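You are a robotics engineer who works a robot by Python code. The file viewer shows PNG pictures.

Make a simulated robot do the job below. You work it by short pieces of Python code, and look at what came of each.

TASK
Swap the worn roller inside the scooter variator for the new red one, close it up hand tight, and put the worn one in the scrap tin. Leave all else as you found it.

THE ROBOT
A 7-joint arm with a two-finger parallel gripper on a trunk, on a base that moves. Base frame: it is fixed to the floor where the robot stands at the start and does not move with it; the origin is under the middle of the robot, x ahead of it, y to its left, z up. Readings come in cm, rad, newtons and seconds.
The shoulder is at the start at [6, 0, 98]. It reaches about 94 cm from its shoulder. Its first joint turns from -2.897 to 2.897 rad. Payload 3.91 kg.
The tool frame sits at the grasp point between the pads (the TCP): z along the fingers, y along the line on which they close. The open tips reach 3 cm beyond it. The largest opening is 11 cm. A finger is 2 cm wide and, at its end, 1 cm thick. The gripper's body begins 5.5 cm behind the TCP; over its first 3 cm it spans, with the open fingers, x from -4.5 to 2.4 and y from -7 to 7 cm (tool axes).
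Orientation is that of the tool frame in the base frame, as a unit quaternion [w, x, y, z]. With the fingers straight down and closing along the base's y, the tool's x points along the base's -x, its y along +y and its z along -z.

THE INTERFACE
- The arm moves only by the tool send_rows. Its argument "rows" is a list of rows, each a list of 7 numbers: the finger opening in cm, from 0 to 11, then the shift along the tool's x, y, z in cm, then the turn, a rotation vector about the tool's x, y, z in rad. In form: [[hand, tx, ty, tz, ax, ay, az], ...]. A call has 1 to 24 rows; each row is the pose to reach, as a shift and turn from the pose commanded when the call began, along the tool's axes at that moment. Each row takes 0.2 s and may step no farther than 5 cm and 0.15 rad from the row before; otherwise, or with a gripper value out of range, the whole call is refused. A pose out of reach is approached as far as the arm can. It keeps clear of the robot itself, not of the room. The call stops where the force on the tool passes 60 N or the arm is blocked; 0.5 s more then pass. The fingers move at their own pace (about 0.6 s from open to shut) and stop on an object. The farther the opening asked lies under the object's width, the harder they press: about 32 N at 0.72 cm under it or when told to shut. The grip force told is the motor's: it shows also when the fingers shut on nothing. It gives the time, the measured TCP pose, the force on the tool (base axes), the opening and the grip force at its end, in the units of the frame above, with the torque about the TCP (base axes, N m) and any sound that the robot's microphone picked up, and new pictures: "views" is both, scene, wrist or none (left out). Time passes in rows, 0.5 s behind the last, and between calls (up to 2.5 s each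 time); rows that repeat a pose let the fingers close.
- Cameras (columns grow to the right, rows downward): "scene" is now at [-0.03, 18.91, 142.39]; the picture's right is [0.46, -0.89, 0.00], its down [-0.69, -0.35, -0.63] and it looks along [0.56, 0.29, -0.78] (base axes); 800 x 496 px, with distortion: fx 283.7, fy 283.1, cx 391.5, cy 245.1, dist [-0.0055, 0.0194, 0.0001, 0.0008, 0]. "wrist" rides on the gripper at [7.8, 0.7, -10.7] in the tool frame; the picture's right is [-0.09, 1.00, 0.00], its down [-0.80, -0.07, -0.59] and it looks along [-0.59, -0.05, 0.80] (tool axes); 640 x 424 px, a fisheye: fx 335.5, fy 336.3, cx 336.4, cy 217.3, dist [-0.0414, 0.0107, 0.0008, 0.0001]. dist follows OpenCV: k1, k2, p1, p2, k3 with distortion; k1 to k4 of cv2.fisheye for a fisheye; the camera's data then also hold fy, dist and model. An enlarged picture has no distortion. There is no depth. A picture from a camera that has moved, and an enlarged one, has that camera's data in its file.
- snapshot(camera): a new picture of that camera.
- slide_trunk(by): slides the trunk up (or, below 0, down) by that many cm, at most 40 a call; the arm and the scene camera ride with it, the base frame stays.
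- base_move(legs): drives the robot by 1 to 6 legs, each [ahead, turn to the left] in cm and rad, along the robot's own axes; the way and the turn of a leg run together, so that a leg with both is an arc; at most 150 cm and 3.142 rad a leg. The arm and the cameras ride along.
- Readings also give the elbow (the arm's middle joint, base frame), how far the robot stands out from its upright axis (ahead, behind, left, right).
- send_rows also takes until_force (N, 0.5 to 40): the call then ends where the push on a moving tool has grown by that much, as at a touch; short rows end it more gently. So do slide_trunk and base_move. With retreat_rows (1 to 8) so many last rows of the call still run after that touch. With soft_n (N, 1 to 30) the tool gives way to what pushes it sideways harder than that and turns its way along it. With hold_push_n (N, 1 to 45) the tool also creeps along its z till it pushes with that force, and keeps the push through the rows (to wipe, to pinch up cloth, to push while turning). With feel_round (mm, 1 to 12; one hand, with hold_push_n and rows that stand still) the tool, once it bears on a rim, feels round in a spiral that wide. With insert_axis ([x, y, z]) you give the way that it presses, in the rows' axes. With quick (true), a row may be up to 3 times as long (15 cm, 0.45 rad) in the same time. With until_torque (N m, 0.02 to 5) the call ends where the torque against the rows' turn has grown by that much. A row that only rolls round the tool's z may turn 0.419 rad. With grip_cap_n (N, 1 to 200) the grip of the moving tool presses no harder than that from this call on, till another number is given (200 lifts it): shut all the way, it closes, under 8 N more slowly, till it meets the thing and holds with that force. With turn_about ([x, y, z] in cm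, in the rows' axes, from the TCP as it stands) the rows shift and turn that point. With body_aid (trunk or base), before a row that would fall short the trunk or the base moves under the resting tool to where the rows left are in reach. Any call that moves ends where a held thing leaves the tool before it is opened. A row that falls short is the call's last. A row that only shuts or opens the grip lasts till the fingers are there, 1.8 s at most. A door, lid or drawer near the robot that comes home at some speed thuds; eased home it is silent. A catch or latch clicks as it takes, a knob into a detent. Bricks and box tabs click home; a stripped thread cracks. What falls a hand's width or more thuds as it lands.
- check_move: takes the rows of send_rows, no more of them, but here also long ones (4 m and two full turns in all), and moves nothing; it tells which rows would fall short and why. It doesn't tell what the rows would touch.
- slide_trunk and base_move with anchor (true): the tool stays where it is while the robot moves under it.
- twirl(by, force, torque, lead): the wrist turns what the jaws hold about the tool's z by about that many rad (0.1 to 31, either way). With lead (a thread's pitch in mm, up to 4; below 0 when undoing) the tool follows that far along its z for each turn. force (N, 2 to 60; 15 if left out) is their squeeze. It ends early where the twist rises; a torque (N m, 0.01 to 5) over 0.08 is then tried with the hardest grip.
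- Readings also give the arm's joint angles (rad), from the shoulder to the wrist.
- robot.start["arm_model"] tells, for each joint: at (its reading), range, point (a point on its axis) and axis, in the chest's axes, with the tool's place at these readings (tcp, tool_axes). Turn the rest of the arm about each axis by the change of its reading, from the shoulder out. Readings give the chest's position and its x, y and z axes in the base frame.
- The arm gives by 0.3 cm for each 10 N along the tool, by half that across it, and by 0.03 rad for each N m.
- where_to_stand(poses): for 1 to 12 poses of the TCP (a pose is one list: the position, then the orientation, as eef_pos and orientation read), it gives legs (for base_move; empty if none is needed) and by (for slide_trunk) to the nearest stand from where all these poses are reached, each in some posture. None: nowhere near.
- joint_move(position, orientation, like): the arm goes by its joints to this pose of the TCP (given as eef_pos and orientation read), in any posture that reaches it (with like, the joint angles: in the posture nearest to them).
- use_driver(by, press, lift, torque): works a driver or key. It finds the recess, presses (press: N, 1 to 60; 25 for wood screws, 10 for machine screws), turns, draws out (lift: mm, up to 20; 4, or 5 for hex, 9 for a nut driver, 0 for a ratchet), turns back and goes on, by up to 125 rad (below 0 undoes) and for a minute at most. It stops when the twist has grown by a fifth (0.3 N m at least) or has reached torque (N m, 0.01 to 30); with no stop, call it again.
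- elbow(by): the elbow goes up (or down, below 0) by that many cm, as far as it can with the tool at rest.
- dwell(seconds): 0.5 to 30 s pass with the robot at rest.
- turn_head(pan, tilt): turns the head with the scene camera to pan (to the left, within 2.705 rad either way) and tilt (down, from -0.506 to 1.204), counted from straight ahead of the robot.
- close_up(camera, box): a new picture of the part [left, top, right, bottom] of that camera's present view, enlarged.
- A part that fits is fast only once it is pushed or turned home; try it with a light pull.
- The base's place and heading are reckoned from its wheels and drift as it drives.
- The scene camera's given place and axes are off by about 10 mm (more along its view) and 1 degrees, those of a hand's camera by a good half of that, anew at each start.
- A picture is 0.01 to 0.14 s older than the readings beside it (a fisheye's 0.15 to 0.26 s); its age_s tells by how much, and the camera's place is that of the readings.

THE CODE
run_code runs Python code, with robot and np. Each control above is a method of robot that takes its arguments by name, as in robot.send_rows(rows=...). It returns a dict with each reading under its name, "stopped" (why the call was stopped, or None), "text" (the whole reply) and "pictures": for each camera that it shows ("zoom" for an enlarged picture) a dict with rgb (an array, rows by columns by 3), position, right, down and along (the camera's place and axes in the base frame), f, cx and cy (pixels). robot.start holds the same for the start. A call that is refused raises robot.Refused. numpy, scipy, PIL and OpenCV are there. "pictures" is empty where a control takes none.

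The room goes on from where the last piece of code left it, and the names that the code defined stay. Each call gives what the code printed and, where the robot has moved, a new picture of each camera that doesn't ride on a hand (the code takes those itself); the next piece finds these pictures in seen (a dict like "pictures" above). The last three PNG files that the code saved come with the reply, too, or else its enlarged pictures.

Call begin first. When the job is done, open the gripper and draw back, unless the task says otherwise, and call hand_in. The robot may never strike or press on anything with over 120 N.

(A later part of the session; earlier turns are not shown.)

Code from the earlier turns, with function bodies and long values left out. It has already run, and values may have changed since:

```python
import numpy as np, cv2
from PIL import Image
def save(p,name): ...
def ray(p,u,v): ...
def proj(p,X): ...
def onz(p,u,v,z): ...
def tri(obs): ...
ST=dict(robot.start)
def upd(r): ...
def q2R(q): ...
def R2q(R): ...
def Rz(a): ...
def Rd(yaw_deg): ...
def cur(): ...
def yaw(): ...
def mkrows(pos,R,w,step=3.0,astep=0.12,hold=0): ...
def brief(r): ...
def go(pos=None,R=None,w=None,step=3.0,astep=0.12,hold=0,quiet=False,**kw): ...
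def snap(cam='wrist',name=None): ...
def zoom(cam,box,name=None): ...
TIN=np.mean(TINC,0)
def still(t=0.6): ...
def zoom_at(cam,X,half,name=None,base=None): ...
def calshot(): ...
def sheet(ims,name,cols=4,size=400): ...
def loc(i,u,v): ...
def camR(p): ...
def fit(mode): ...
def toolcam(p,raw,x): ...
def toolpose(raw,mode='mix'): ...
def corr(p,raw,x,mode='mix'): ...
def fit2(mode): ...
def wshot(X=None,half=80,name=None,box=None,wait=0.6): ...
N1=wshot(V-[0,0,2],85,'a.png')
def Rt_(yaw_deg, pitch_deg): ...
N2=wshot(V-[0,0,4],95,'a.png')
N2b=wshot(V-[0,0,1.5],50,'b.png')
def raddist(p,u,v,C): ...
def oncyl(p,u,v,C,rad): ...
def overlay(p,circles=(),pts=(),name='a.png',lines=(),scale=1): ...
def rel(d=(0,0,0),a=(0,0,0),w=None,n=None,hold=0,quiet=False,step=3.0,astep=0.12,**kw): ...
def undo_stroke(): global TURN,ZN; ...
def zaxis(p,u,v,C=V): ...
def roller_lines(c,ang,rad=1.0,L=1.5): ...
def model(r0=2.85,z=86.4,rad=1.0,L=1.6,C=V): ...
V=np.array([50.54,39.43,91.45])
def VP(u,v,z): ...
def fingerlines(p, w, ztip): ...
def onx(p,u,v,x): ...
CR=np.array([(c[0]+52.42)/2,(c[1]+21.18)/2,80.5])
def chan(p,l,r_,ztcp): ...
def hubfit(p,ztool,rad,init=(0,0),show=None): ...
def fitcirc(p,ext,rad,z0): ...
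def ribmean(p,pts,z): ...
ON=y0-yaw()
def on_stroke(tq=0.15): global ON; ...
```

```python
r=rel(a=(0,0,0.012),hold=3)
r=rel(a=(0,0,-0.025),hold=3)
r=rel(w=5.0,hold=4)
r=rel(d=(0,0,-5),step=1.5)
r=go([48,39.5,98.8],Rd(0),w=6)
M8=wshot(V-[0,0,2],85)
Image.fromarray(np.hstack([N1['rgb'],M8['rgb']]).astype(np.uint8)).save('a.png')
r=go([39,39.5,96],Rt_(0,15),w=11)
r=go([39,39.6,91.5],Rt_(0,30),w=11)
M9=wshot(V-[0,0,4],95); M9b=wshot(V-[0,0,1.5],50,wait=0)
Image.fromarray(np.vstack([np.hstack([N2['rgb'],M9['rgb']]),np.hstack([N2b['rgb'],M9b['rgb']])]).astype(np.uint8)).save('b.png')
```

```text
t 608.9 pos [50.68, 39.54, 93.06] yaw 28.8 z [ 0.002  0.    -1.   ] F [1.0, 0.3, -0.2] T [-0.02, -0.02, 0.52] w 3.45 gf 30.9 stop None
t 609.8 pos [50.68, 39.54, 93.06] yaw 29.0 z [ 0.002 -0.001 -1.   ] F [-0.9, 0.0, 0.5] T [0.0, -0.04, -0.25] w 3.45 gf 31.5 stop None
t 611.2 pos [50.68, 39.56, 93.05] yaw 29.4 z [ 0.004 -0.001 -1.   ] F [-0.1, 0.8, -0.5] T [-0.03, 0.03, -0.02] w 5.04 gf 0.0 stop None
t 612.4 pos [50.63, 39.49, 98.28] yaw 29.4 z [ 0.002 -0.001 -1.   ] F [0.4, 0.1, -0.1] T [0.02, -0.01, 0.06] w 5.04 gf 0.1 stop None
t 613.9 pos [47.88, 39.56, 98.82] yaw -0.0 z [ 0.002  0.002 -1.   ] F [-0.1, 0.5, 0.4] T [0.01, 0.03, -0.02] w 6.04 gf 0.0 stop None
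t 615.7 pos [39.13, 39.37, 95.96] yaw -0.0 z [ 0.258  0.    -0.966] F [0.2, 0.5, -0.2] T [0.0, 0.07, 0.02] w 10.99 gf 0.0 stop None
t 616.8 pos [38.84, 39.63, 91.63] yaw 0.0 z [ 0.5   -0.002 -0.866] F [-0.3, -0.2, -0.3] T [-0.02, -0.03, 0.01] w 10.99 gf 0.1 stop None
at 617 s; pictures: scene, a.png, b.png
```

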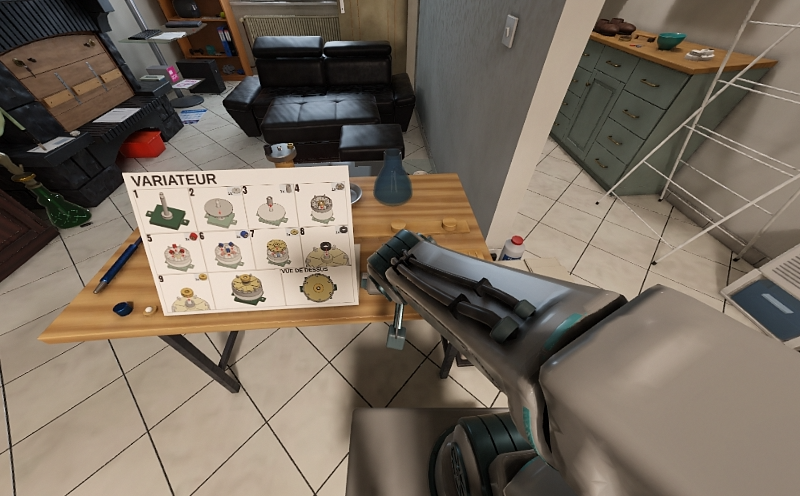

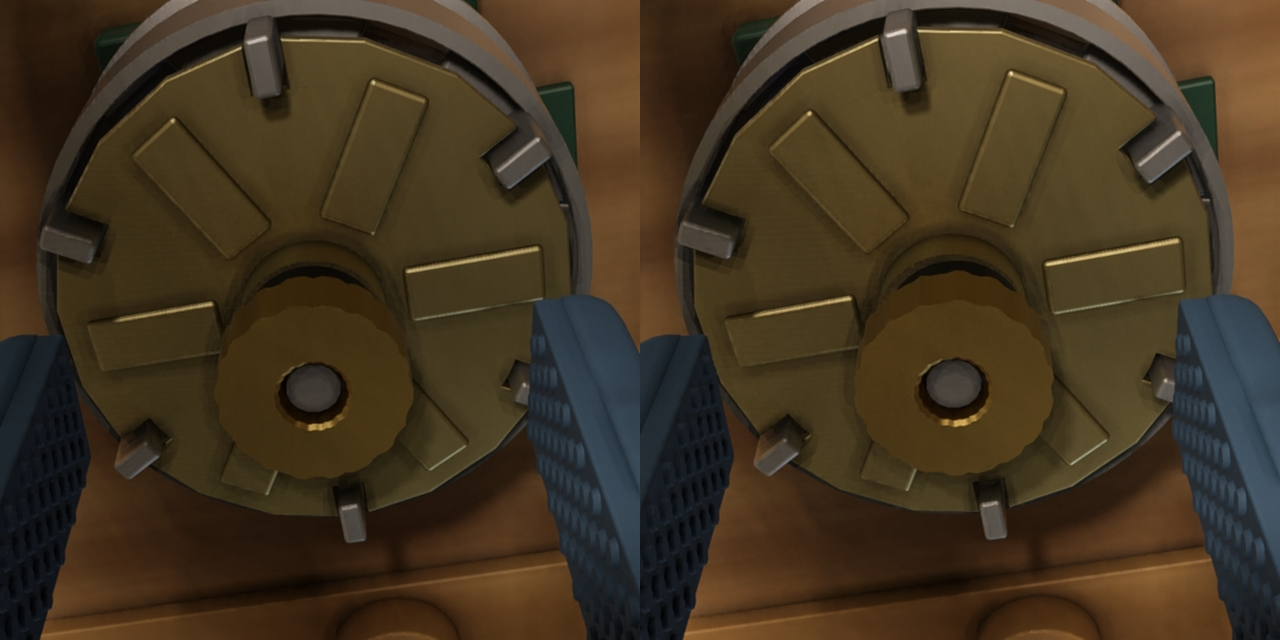

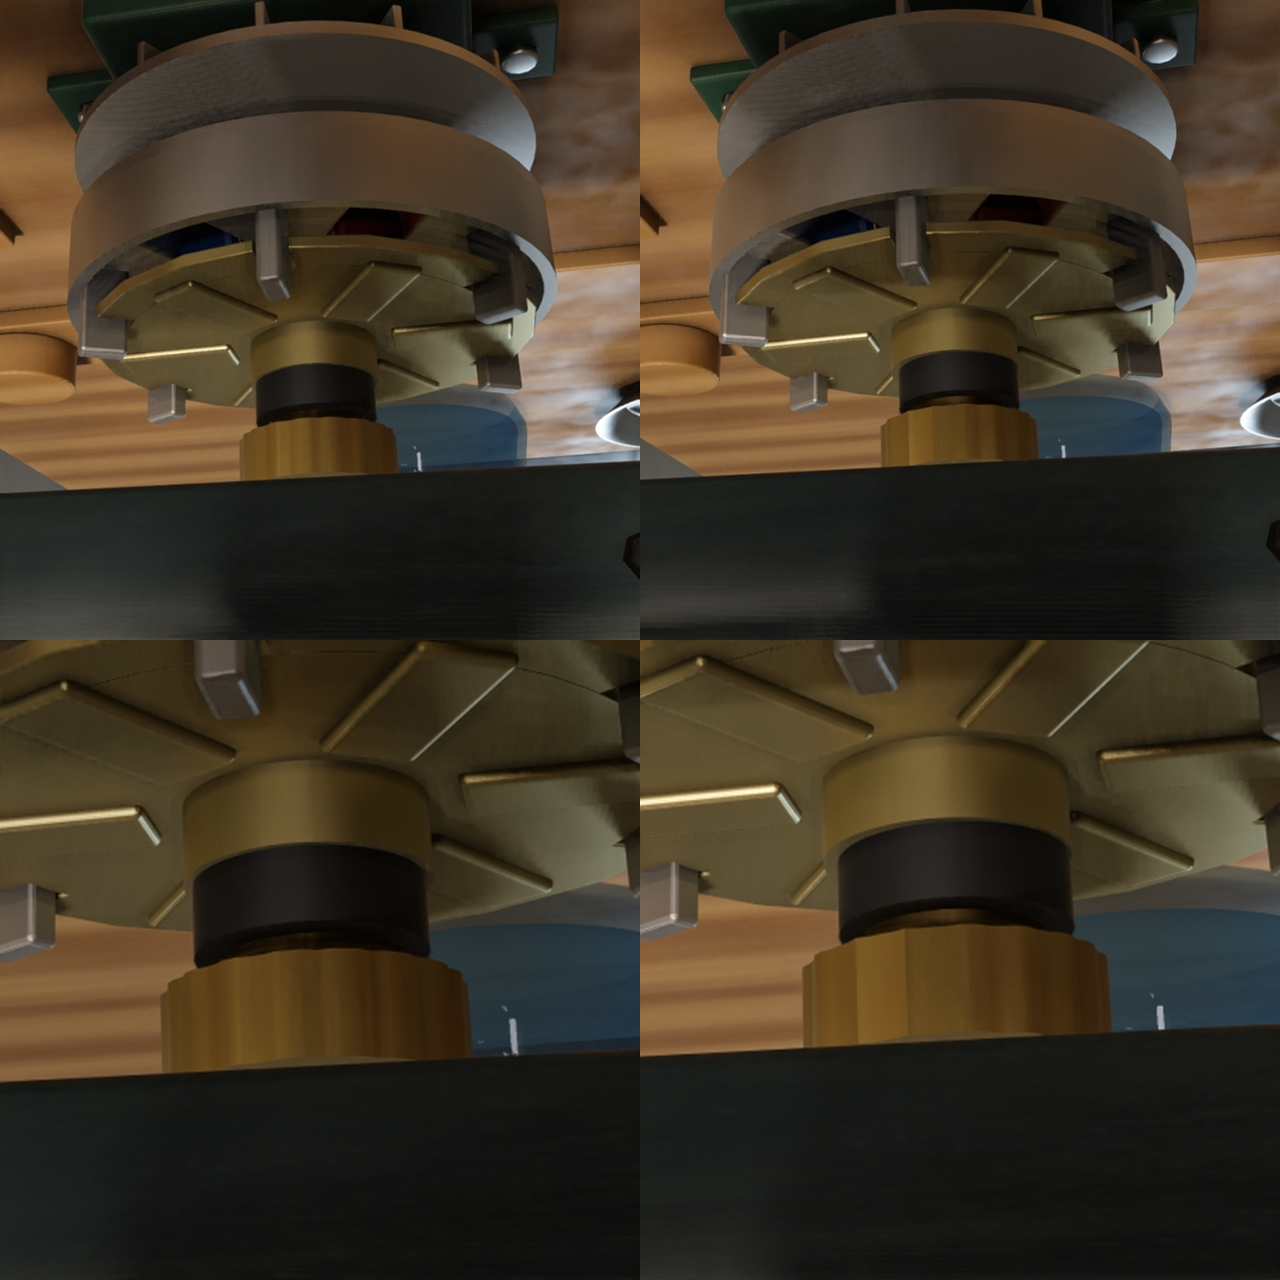

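```python
r=go([42,39.5,98],Rt_(0,10),w=5,quiet=True)
r=go([V[0],V[1],97],Rd(29),w=5)
r=go([V[0],V[1],93.25],Rd(29),w=5,step=0.8,until_force=4)
r=rel(w=2.5,hold=4)
Ma=wshot(V,70)
for i in range(10):
    r=rel(a=(0,0,0.01),hold=3)
    if r['wrist_torque'][2]>0.46: break
Mb=wshot(V,70)
r=rel(w=5.0,hold=4)
r=rel(d=(0,0,-5),step=1.5)
Image.fromarray(np.hstack([Ma['rgb'],Mb['rgb']]).astype(np.uint8)).save('a.png')
```

```text
t 620.0 pos [50.54, 39.34, 96.87] yaw 28.9 z [ 0.    -0.002 -1.   ] F [0.2, 0.4, -0.6] T [-0.01, 0.03, -0.04] w 5.01 gf 0.1 stop None
t 621.8 pos [50.55, 39.33, 93.38] yaw 28.6 z [ 0.    -0.002 -1.   ] F [-0.3, -0.4, 0.3] T [0.01, -0.01, -0.02] w 5.01 gf 0.1 stop None
t 623.2 pos [50.53, 39.35, 93.39] yaw 28.6 z [ 0.    -0.002 -1.   ] F [-0.4, 1.0, 0.9] T [-0.02, 0.02, 0.01] w 3.41 gf 30.2 stop None
t 624.7 pos [50.53, 39.35, 93.39] yaw 28.5 z [ 0.    -0.002 -1.   ] F [0.1, -0.9, -0.2] T [0.0, 0.01, 0.23] w 3.41 gf 30.0 stop None
t 625.6 pos [50.53, 39.35, 93.39] yaw 28.4 z [ 0.  0. -1.] F [0.2, -0.4, 0.2] T [0.01, -0.01, 0.5] w 3.41 gf 30.3 stop None
t 627.6 pos [50.53, 39.37, 93.38] yaw 27.7 z [ 0.  0. -1.] F [0.5, 0.9, -0.2] T [-0.01, 0.03, -0.01] w 5.02 gf 0.0 stop None
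t 628.8 pos [50.46, 39.39, 98.36] yaw 27.7 z [ 0.  0. -1.] F [-0.5, -0.4, -0.1] T [0.01, -0.05, 0.0] w 5.02 gf 0.0 stop None
at 629 s; pictures: scene, a.png
```

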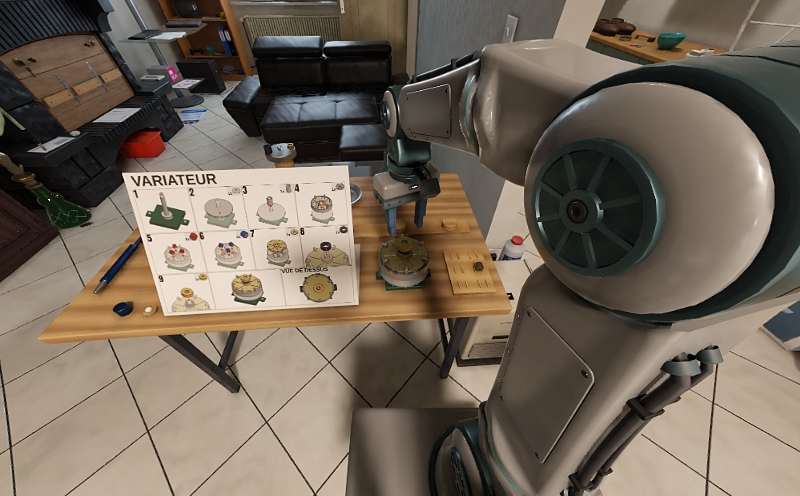

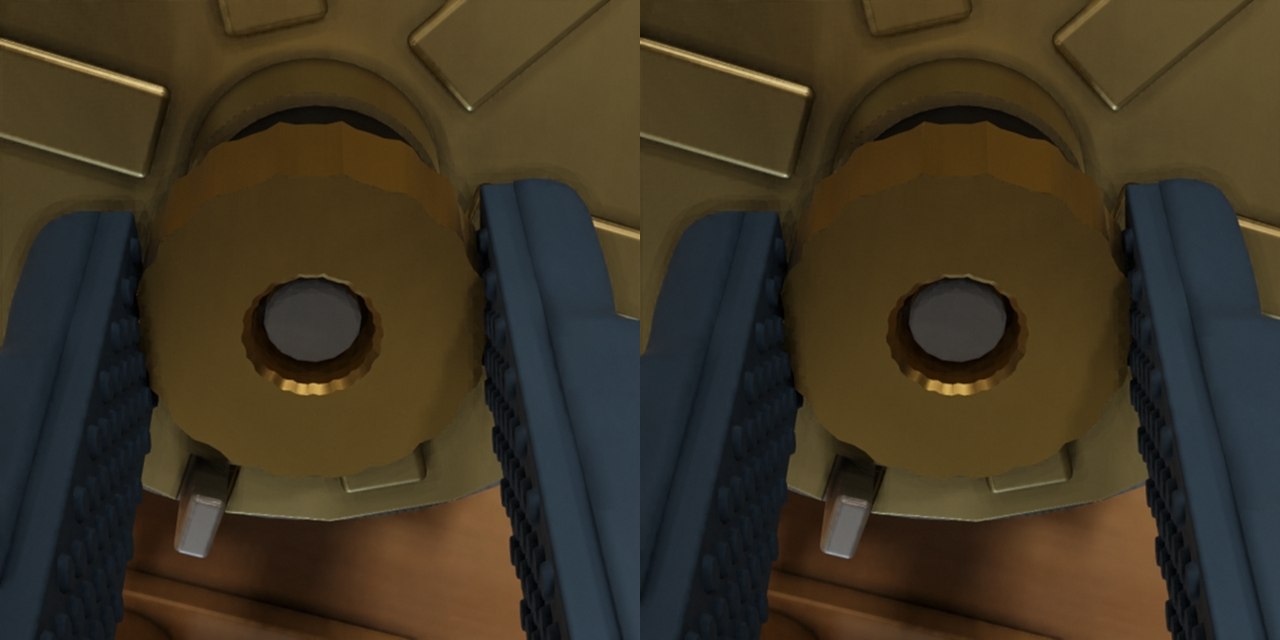

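```python
r=go([52,28,97],Rd(96),w=3.0,astep=0.14)
r=go([CR[0],CR[1],88.5],Rd(96),w=3.0,step=2)
U1=wshot(CR+[0,0,1],55,'a.png'); print(toolpose(U1['raw'])[0])
```

```text
t 631.1 pos [51.94, 28.0, 97.01] yaw 95.8 z [-0.004  0.001 -1.   ] F [0.5, 0.1, 0.5] T [0.0, -0.02, 0.02] w 3.04 gf 0.1 stop None
t 632.7 pos [52.67, 21.12, 88.47] yaw 95.8 z [-0.003 -0.    -1.   ] F [0.6, 0.3, -0.7] T [-0.01, 0.01, 0.0] w 3.04 gf 0.1 stop None
[52.74  21.13  88.434]
at 633 s; pictures: scene, a.png
```

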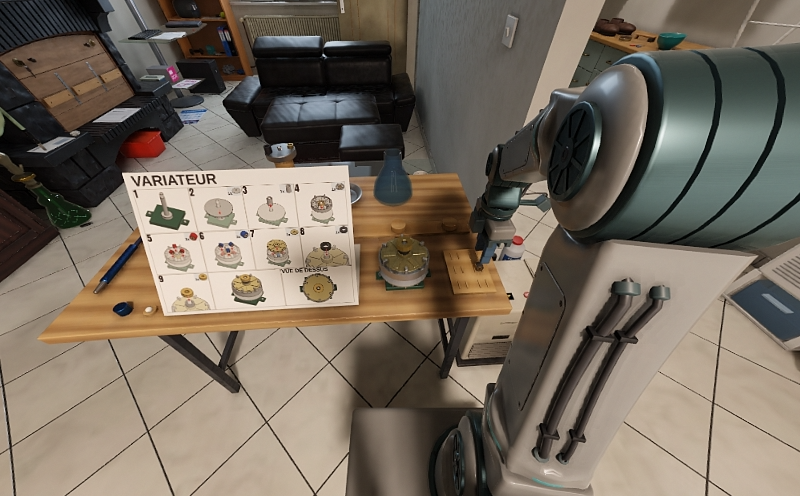

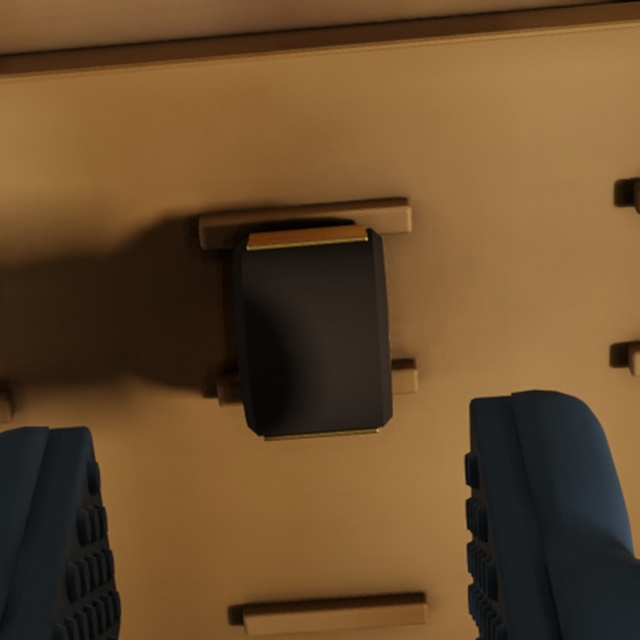

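```python
e=onz(U1['tool'],314,332,88.45-81.65); print(e)
r=rel(d=(e[0],e[1],0),hold=1)
r=rel(d=(0,0,88.45-84.35),step=0.4,until_force=2.5)
if r['stopped']: rel(d=(0,0,-0.2),hold=1)
r=rel(w=0.6,hold=7,grip_cap_n=16)
r=rel(d=(0,0,-2),step=0.4)
U2=wshot(cur()[0]-[0,0,2.7],60,'a.png')
r=rel(d=(0,0,-11),step=2)
r=go([44,24,98],Rd(0),step=2,astep=0.12)
r=upd(robot.slide_trunk(by=24)); brief(r)
r=upd(robot.turn_head(pan=1.2,tilt=0.9)); SB=r['pictures']['scene']
```

```text
[0.025 0.252 6.8  ]
t 633.7 pos [52.35, 21.13, 88.45] yaw 95.8 z [-0.003 -0.    -1.   ] F [0.3, -1.1, -0.1] T [-0.02, -0.02, 0.0] w 3.04 gf 0.0 stop None
t 636.3 pos [52.39, 21.14, 84.34] yaw 95.8 z [-0.003 -0.    -1.   ] F [0.2, -0.2, -0.5] T [0.01, 0.01, -0.02] w 3.04 gf 0.1 stop None
t 638.9 pos [52.37, 21.16, 84.31] yaw 95.8 z [ 0.007 -0.001 -1.   ] F [0.6, -0.2, 0.4] T [0.0, 0.0, -0.02] w 1.42 gf 16.0 stop None
t 640.3 pos [52.28, 21.14, 86.36] yaw 95.8 z [ 0.007 -0.001 -1.   ] F [0.3, 0.1, 0.3] T [0.0, -0.01, 0.0] w 1.42 gf 16.3 stop None
t 642.6 pos [52.24, 21.2, 97.43] yaw 95.8 z [ 0.006  0.    -1.   ] F [0.7, 0.1, -0.8] T [0.01, 0.0, 0.0] w 1.42 gf 15.3 stop None
t 645.9 pos [44.12, 23.8, 98.05] yaw 0.3 z [-0.002 -0.002 -1.   ] F [-0.2, 0.4, 0.6] T [0.0, -0.01, 0.0] w 1.42 gf 15.4 stop None
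t 649.4 pos [44.12, 23.86, 121.97] yaw 0.5 z [-0.002 -0.    -1.   ] F [0.6, -0.7, 0.0] T [0.0, 0.01, 0.02] w 1.42 gf 15.4 stop None
at 651 s; pictures: scene, a.png
```

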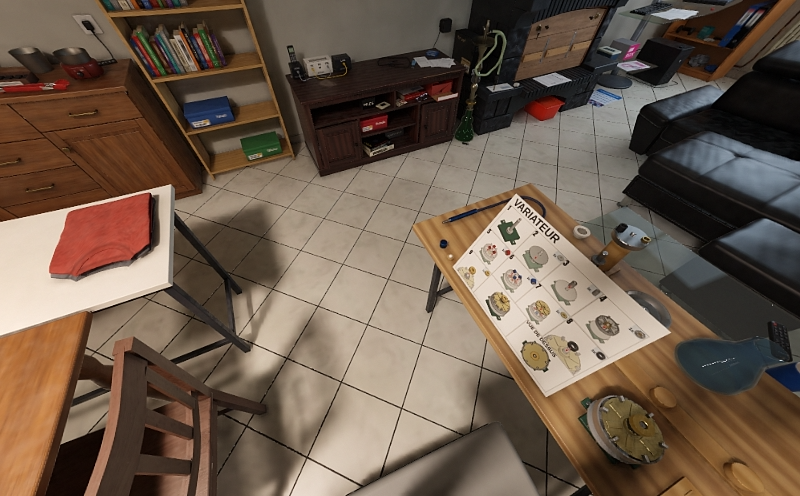

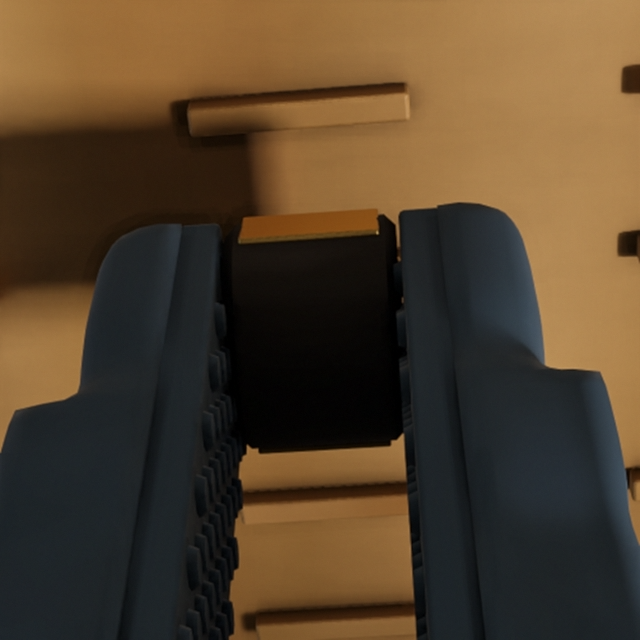

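```python
print('leg',onz(SB,429,310,0),'corner',onz(SB,414,224,80),onz(SB,531,183,80),'chair',onz(SB,263,408,0),'wt',onz(SB,248,350,0),'cab',onz(SB,322,176,0))
r=upd(robot.base_move(legs=[[0,1.57],[98,0]])); brief(r); print(r['robot x, y, heading'],r['stands out'])
r=upd(robot.turn_head(pan=-1.75,tilt=0.85)); SC=r['pictures']['scene']
```

```text
leg [ 46.272 112.919   0.   ] corner [ 31.764 114.19   80.   ] [ 87.397 120.455  80.   ] chair [-50.953  91.077   0.   ] wt [-57.442 122.621   0.   ] cab [  7.374 260.697   0.   ]
t 660.1 pos [5.5, 162.38, 122.06] yaw 89.5 z [ 0.001 -0.001 -1.   ] F [-0.3, -0.5, 0.0] T [0.02, -0.03, 0.02] w 1.41 gf 15.7 stop None
[2.57, 124.93, 1.6] [41.9, 25.0, 27.2, 25.8]
at 663 s; pictures: scene
```

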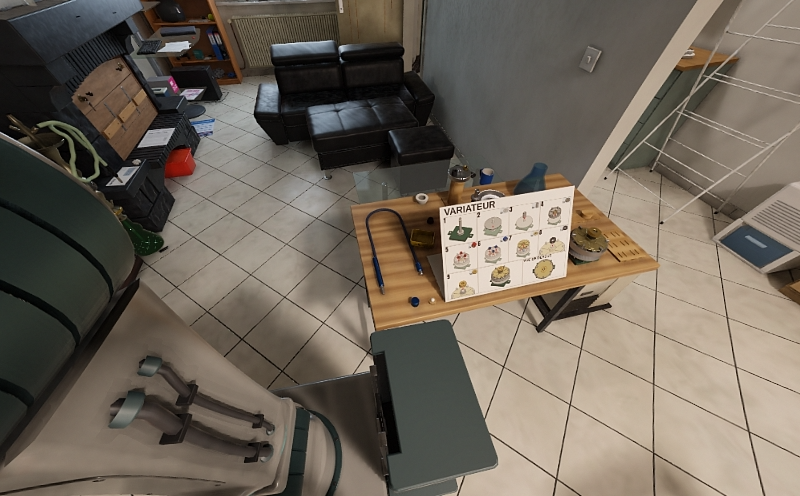

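```python
print('glass',onz(SC,353,172,40),onz(SC,360,203,40),'table',onz(SC,351,206,80),'tin',onz(SC,423,238,83),'white',onz(SB,173,185,75),onz(SB,173,290,75),'hookah',onz(SB,462,143,0))
r=upd(robot.turn_head(pan=0,tilt=0.9))
r=upd(robot.base_move(legs=[[42,0],[0,-1.6],[52,0]])); brief(r); print(r['robot x, y, heading'],r['stands out'])
```

```text
glass [173.641 117.065  40.   ] [138.564 114.652  40.   ] table [ 89.337 118.808  80.   ] tin [64.244 93.827 83.   ] white [-59.9   174.719  75.   ] [-52.748 116.068  75.   ] hookah [148.431 268.182   0.   ]
t 674.5 pos [91.42, 166.07, 122.03] yaw -0.7 z [-0.002  0.    -1.   ] F [-0.2, 0.4, 0.2] T [-0.02, -0.02, -0.01] w 1.41 gf 14.9 stop None
[54.46, 168.98, 0.028] [42.0, 25.8, 25.8, 25.8]
at 674 s; pictures: scene
```

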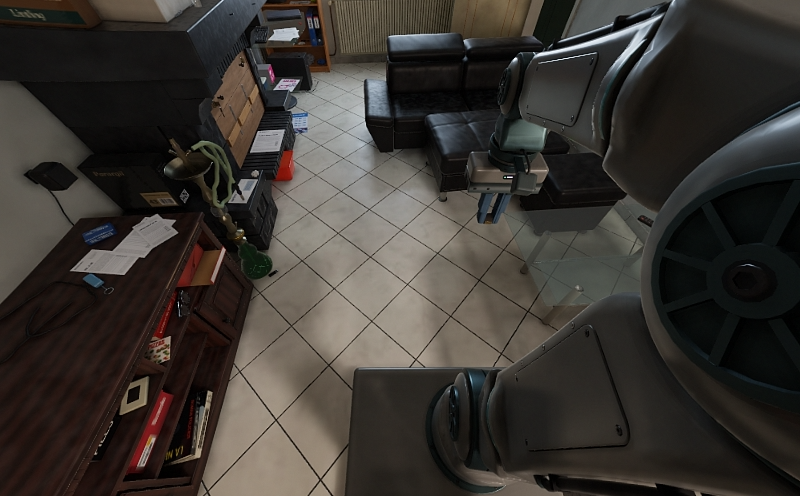

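```python
r=upd(robot.base_move(legs=[[0,-1.5],[11,0]])); brief(r); print(r['robot x, y, heading'],r['stands out'])
r=upd(robot.slide_trunk(by=-10)); brief(r)
r=upd(robot.turn_head(pan=-0.1,tilt=0.8)); SD=r['pictures']['scene']
Sv=zoom_at('scene',TIN,70,'a.png')
Wt=wshot(name='b.png')
```

```text
t 679.8 pos [56.24, 120.34, 122.07] yaw -84.9 z [-0.     0.003 -1.   ] F [0.6, -0.2, 0.7] T [0.03, -0.01, -0.03] w 1.41 gf 15.4 stop None
[55.24, 157.93, -1.45] [42.0, 25.0, 25.8, 25.8]
t 681.6 pos [56.16, 120.3, 112.15] yaw -84.9 z [-0.     0.003 -1.   ] F [0.9, 0.2, -0.1] T [-0.02, -0.03, 0.02] w 1.41 gf 15.7 stop None
at 683 s; pictures: scene, a.png, b.png
```

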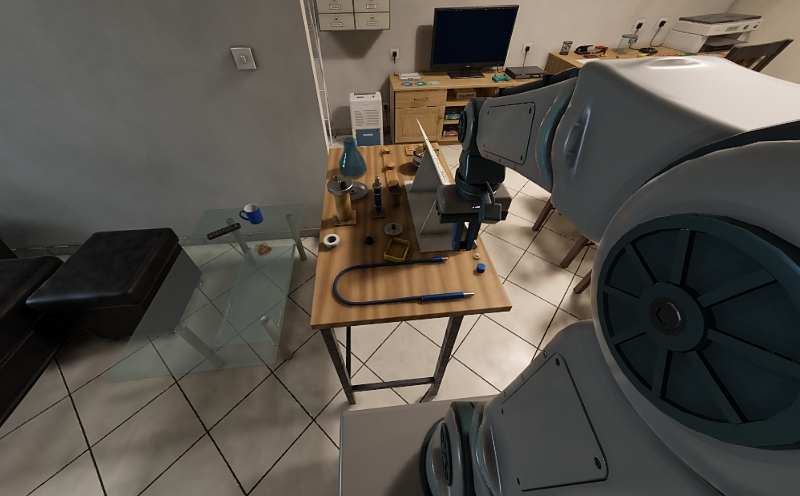

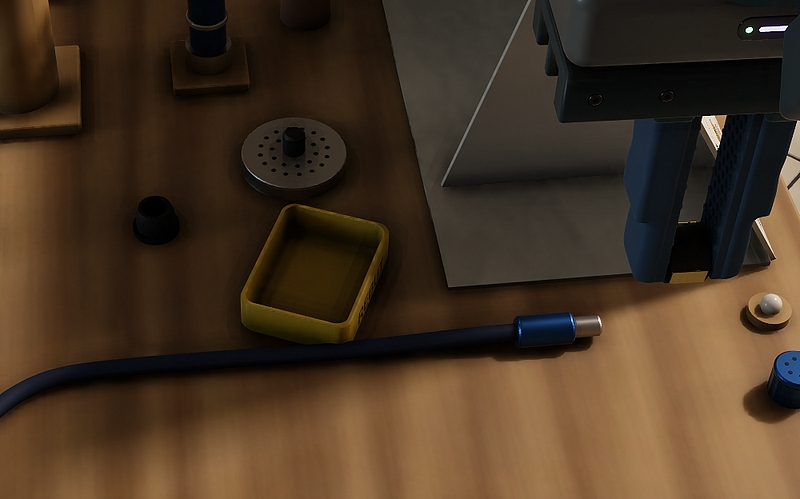

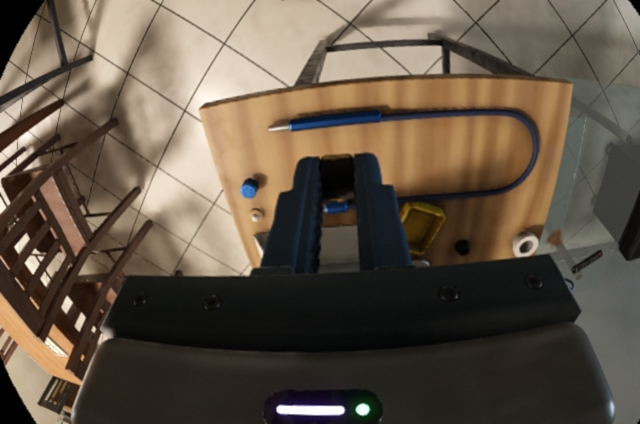

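```python
cs=np.array([onz(Sv,*uv,82.6) for uv in[(290,205),(388,228),(347,327),(243,300)]]); print(cs,cs.mean(0)); T2c=cs.mean(0)
print('foot',onz(Sv,447,288,80))
r=go([T2c[0]+1,T2c[1]+3,113],Rd(-95),step=2)
X1=wshot(T2c,75,'a.png'); X1r=wshot(name='b.png',wait=0)
SE=snap('scene'); Sv2=zoom('scene',[360,100,520,270],'c.png')
```

```text
[[70.919 90.262 82.6  ]
 [65.218 92.014 82.6  ]
 [67.597 99.687 82.6  ]
 [73.346 97.848 82.6  ]] [69.27  94.953 82.6  ]
foot [61.726 94.238 80.   ]
t 686.5 pos [70.22, 98.03, 113.03] yaw -94.9 z [-0.006  0.    -1.   ] F [-0.1, 0.2, 1.0] T [-0.02, -0.01, -0.01] w 1.41 gf 15.0 stop None
at 687 s; pictures: scene, a.png, b.png, c.png
```

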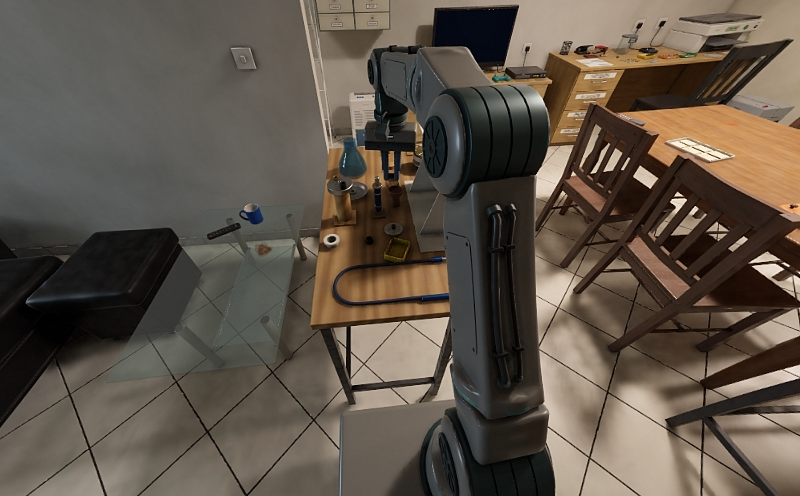

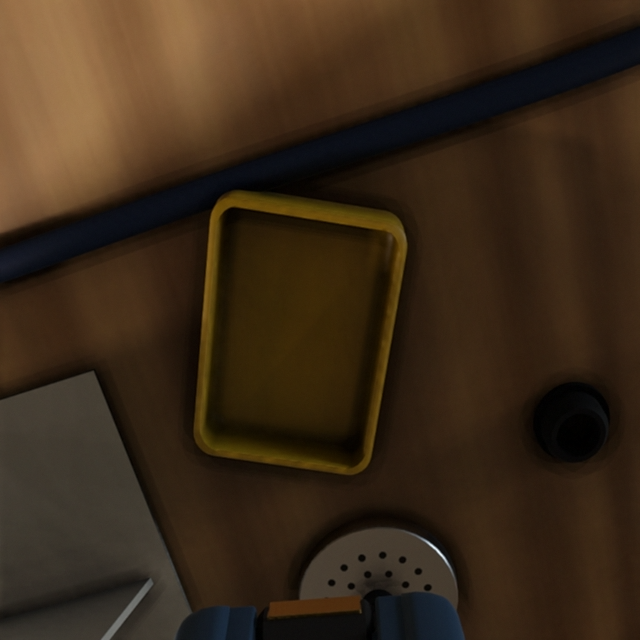

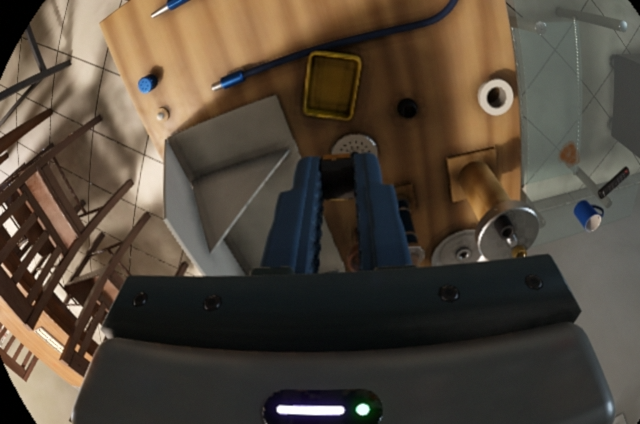

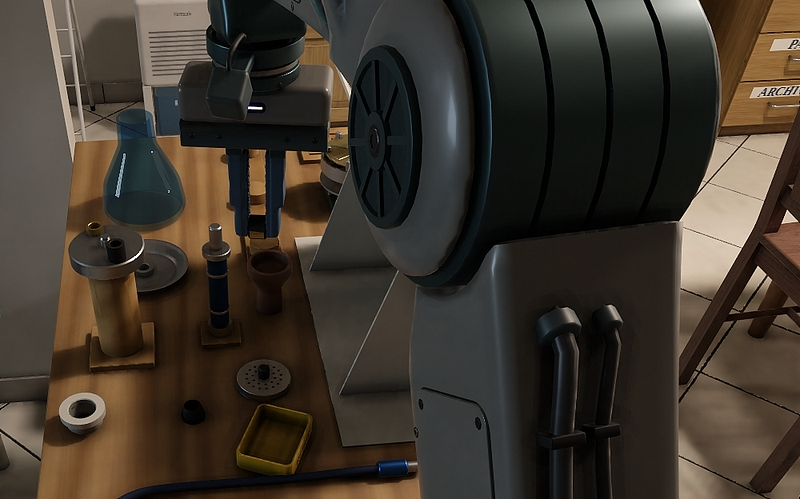

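```python
uvw=[(364,472),(197,452),(217,203),(405,228)]
cs=np.array([onz(X1,*uv,82.7) for uv in uvw]); print(cs,cs.mean(0)); T2c=cs.mean(0)
print([tri([(X1,*a),(Sv,*b)]) for a,b in zip(uvw,[(290,205),(388,228),(347,327),(243,300)])])
print('foot',onz(X1,94,371,80.1),'card corner',onz(X1r,164,214,106),onz(X1r,164,214,104))
print('stem',onz(X1r,416,253,96), tri([(X1r,416,253),(Sv2,215,229)]))
print(robot.check_move(rows=mkrows([T2c[0],T2c[1],84],Rd(-105),1,step=100,astep=3))['text'], ST['elbow'],ST['joint angles'])
```

```text
[[ 70.269  90.846  82.7  ]
 [ 64.448  92.56   82.7  ]
 [ 66.912 100.245  82.7  ]
 [ 72.722  98.527  82.7  ]] [68.588 95.545 82.7  ]
[(array([70.599, 91.175, 83.534]), [0.303, 0.303]), (array([64.955, 92.936, 83.651]), [0.34, 0.34]), (array([ 67.313, 100.383,  83.469]), [0.312, 0.312]), (array([72.997, 98.677, 83.519]), [0.297, 0.297])]
foot [60.938 95.293 80.1  ] card corner [ 56.723  94.987 106.   ] [ 55.037  93.8   104.   ]
stem [75.774 79.078 96.   ] (array([ 75.383,  84.722, 102.017]), [0.505, 0.505])
every row is in reach [60.77, 131.94, 135.9] [-0.077, 0.475, 0.087, 1.271, -0.045, 1.4, 0.372]
at 687 s; pictures: scene
```

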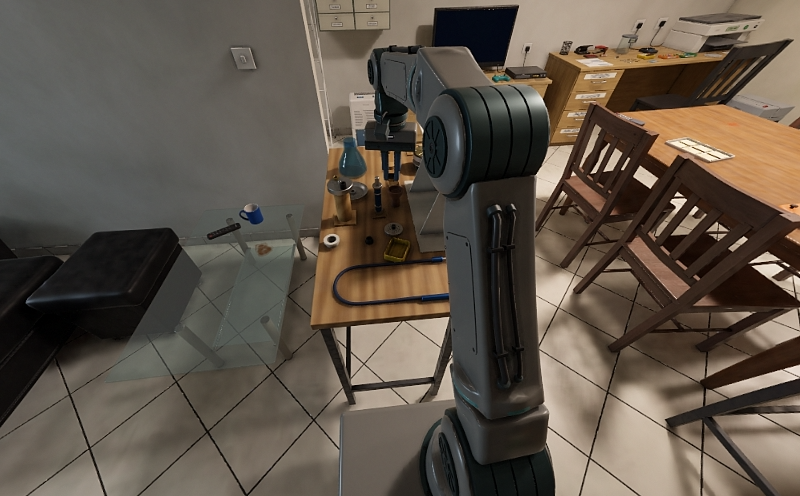

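```python
r=go([T2c[0]+0.5,T2c[1]+0.5,110],Rd(-107),step=2)
r=go([T2c[0]+0.3,T2c[1]+0.3,98],Rd(-107),step=1,until_force=4)
if not r['stopped']:
    r=go([T2c[0],T2c[1],89],Rd(-107),step=1,until_force=4)
X2=wshot(T2c,105,'a.png'); print(toolpose(X2['raw'])[0])
Sv2=zoom('scene',[350,150,500,280],'c.png')
```

```text
t 687.9 pos [68.91, 95.91, 109.9] yaw -107.2 z [ 0.005  0.004 -1.   ] F [0.0, -0.4, -0.8] T [-0.03, 0.01, 0.01] w 1.41 gf 15.2 stop None
t 693.1 pos [69.02, 95.84, 98.14] yaw -107.2 z [ 0.002 -0.006 -1.   ] F [0.3, 0.5, 0.4] T [0.01, 0.0, -0.02] w 1.41 gf 15.3 stop None
t 697.2 pos [68.64, 95.48, 89.11] yaw -106.8 z [-0.001  0.004 -1.   ] F [0.2, 0.2, 0.8] T [-0.02, 0.0, -0.03] w 1.41 gf 15.6 stop None
[68.677 95.477 89.07 ]
at 698 s; pictures: scene, a.png, c.png
```

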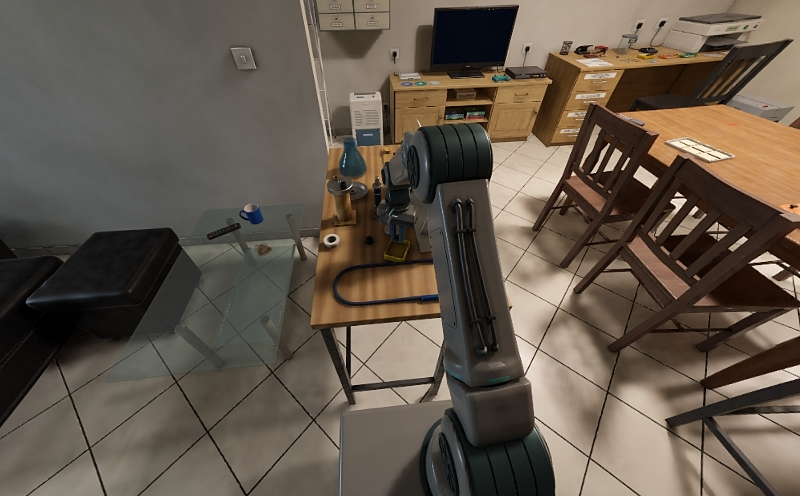

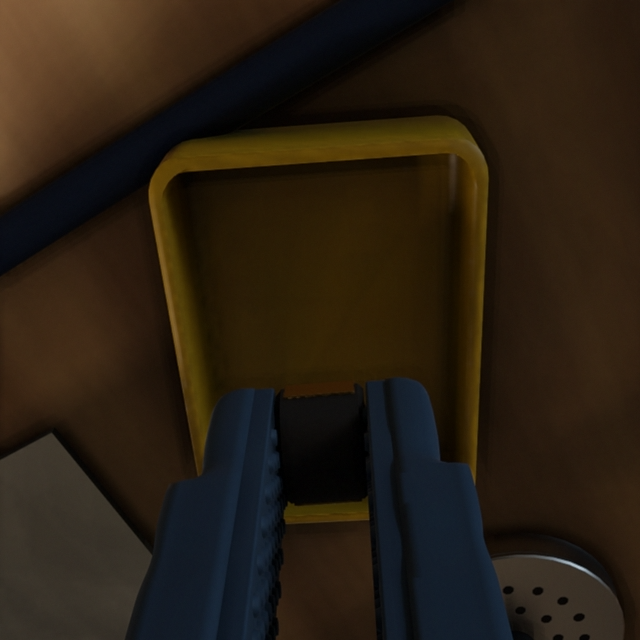

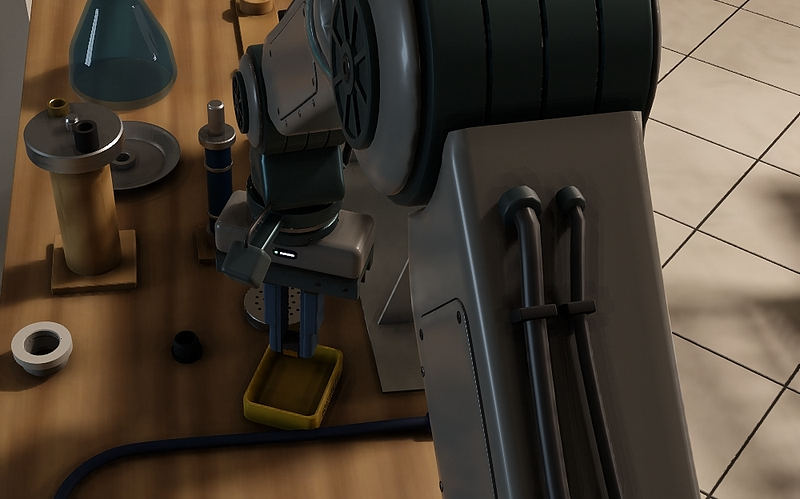

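```python
zt=89.07-82.7
L=onz(X2['tool'],172,330,zt);Rr=onz(X2['tool'],484,320,zt);Nn=onz(X2['tool'],320,148,zt);Ff=onz(X2['tool'],330,521,zt); print(L,Rr,Nn,Ff)
r=rel(d=((Nn[0]+Ff[0])/2,(L[1]+Rr[1])/2,0),hold=1)
r=rel(d=(0,0,3.6),step=0.4,until_force=2.5)
if not r['stopped']: r=rel(d=(0,0,2.2),step=0.1,until_force=2)
X3=wshot(T2c-[0,0,1.5],110,'a.png')
Sv2=zoom('scene',[365,205,435,275],'c.png')
```

```text
[ 0.824 -3.081  6.37 ] [0.518 3.283 6.37 ] [4.027 0.24  6.37 ] [-4.174 -0.218  6.37 ]
t 698.3 pos [68.68, 95.38, 89.0] yaw -106.8 z [-0.001  0.004 -1.   ] F [-0.1, -0.4, -0.3] T [0.0, 0.02, 0.02] w 1.41 gf 15.5 stop None
t 700.6 pos [68.7, 95.38, 85.28] yaw -106.8 z [-0.001  0.004 -1.   ] F [-1.2, 0.0, 0.4] T [-0.03, -0.03, -0.04] w 1.41 gf 15.7 stop None
t 704.4 pos [68.66, 95.46, 83.88] yaw -106.8 z [-0.001  0.002 -1.   ] F [0.7, -0.1, 1.7] T [0.0, -0.01, -0.03] w 1.41 gf 15.9 stop stopped in row 17: the force on the tool changed by as much as was asked; the commanded pose now lies on the row's line, as far along as the tool got
at 705 s; pictures: scene, a.png, c.png
```

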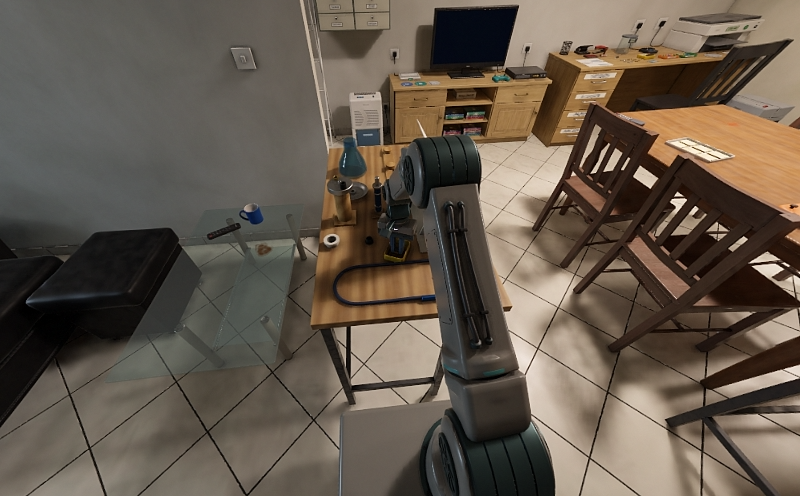

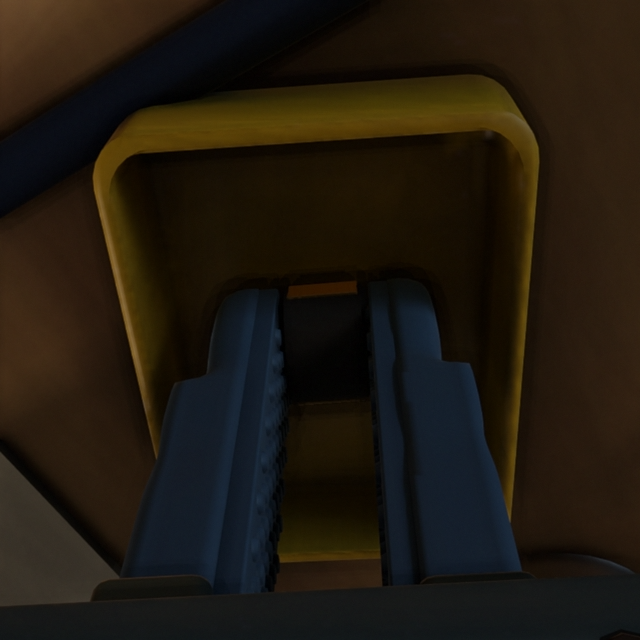

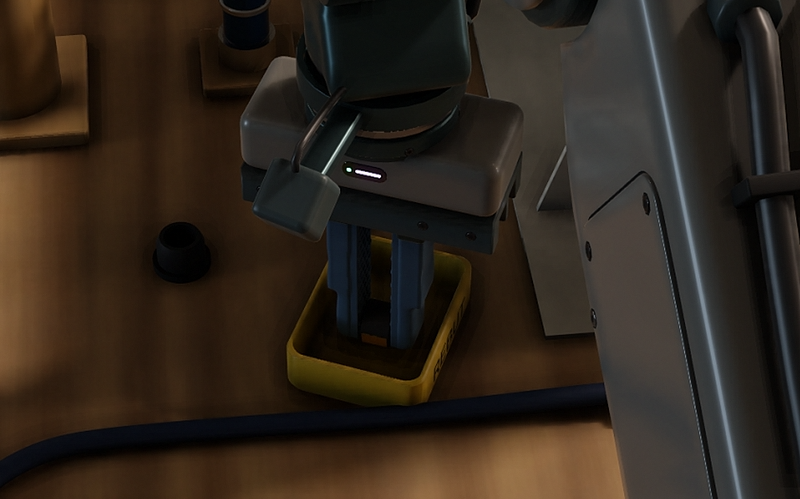

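```python
r=rel(w=2.3,hold=4)
r=rel(d=(0,0,-6),step=1)
X4=wshot(T2c-[0,0,1.5],100,'a.png')
r=rel(d=(0,0,-23),step=1.5,until_force=6)
r=go([62,120,114],Rd(-85),w=11,grip_cap_n=200)
still(1.0)
Sv2=zoom('scene',[325,135,495,305],'b.png')
Sv3=zoom('scene',[370,225,425,270],'c.png')
```

```text
t 706.4 pos [68.68, 95.39, 84.06] yaw -106.8 z [-0.001  0.002 -1.   ] F [0.1, 0.0, -0.6] T [0.01, 0.0, 0.02] w 2.31 gf 0.1 stop None
t 708.1 pos [68.68, 95.35, 89.94] yaw -106.8 z [-0.001  0.002 -1.   ] F [0.1, -1.1, 0.5] T [-0.01, 0.02, -0.02] w 2.31 gf 0.1 stop None
t 718.3 pos [68.81, 95.32, 112.93] yaw -106.8 z [ 0.     0.003 -1.   ] F [-0.4, 0.7, 0.5] T [-0.02, 0.03, -0.01] w 2.31 gf 0.0 stop None
t 720.6 pos [61.98, 119.98, 114.07] yaw -85.1 z [-0.005 -0.006 -1.   ] F [1.7, -0.5, 0.4] T [0.01, -0.01, 0.03] w 10.99 gf 0.0 stop None
at 722 s; pictures: scene, a.png, b.png, c.png
```

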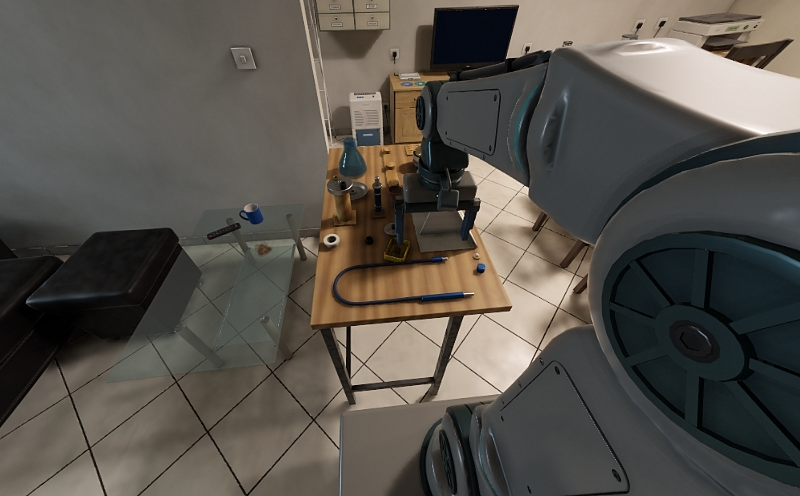

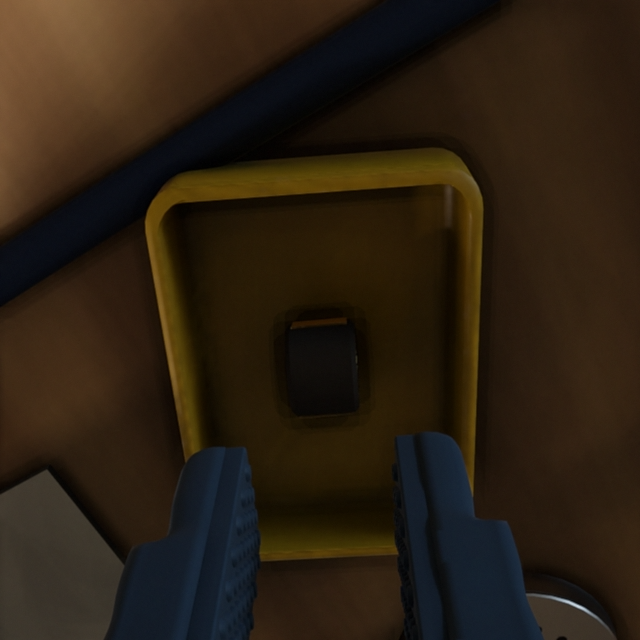

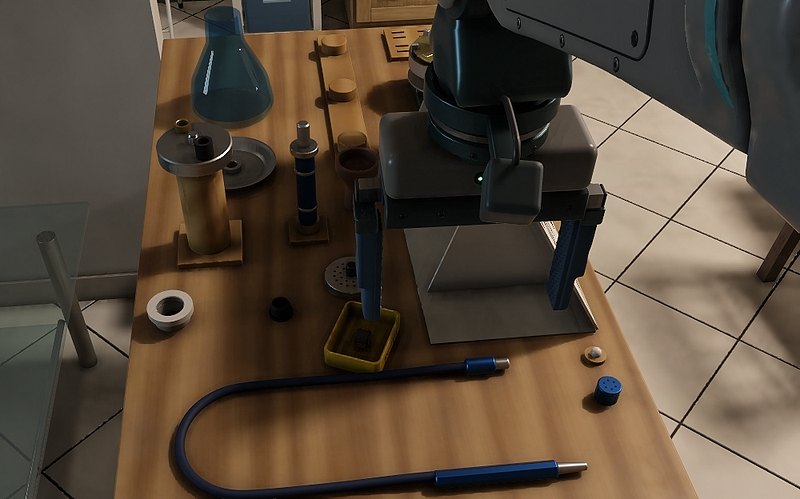

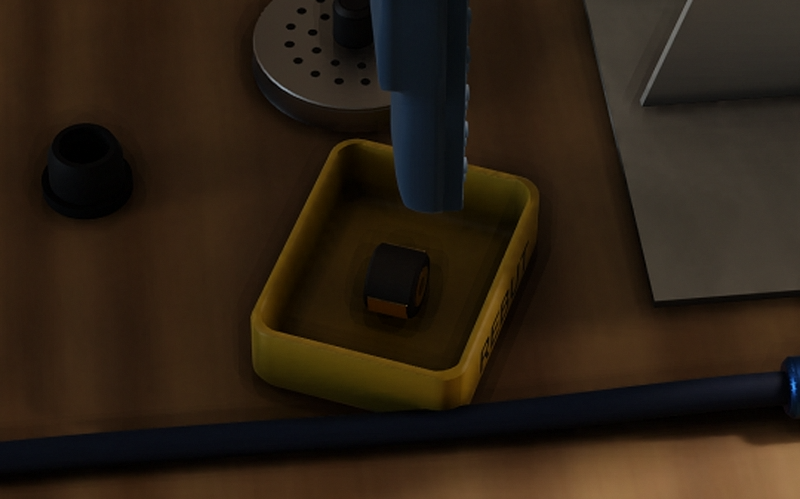

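```python
r=go([38,126,122],Rd(-85),w=11)
still(1.0)
Sv2=zoom('scene',[310,115,520,335],'b.png')
Sv3=zoom('scene',[385,135,450,185],'c.png')
```

```text
t 723.8 pos [38.07, 126.14, 121.91] yaw -85.1 z [-0.     0.006 -1.   ] F [-0.7, 0.4, 0.6] T [-0.01, 0.05, -0.04] w 10.99 gf 0.0 stop None
at 725 s; pictures: scene, b.png, c.png
```

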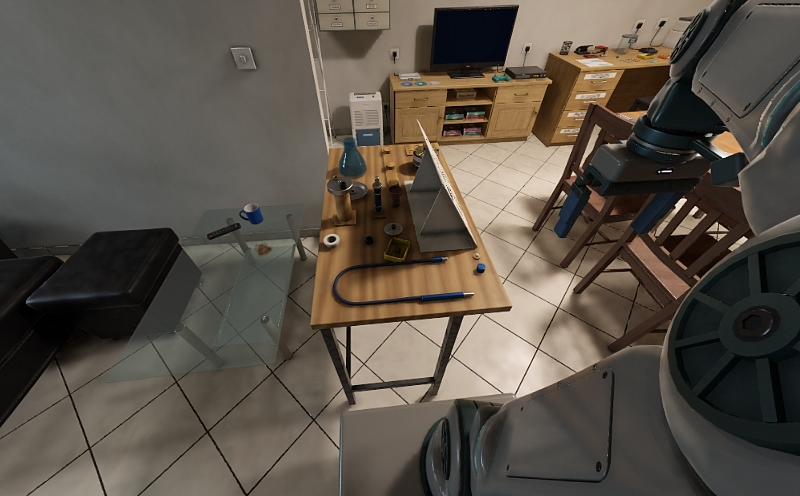

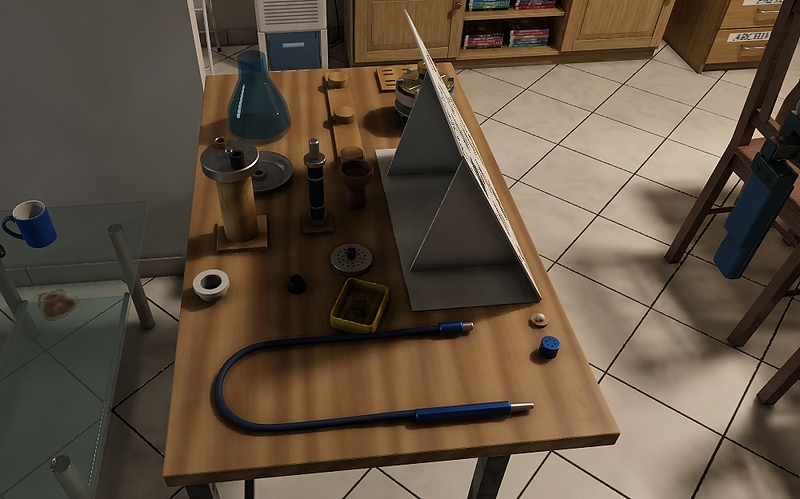

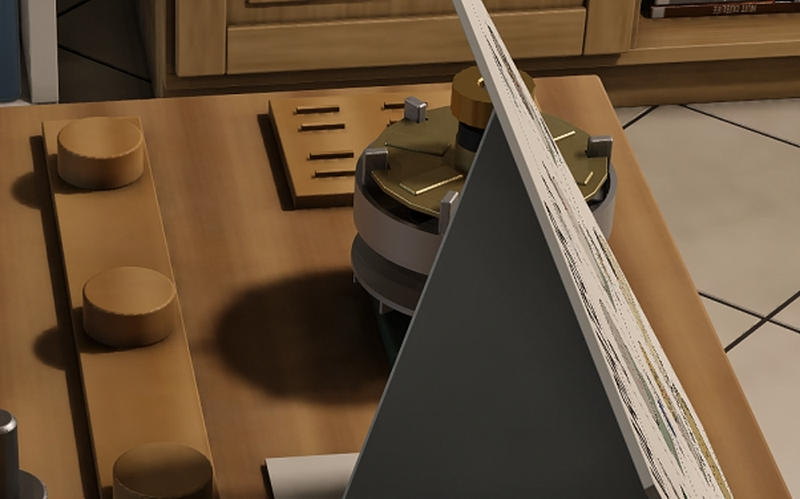

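Request:
hand_in()

```text
Handed in.
```

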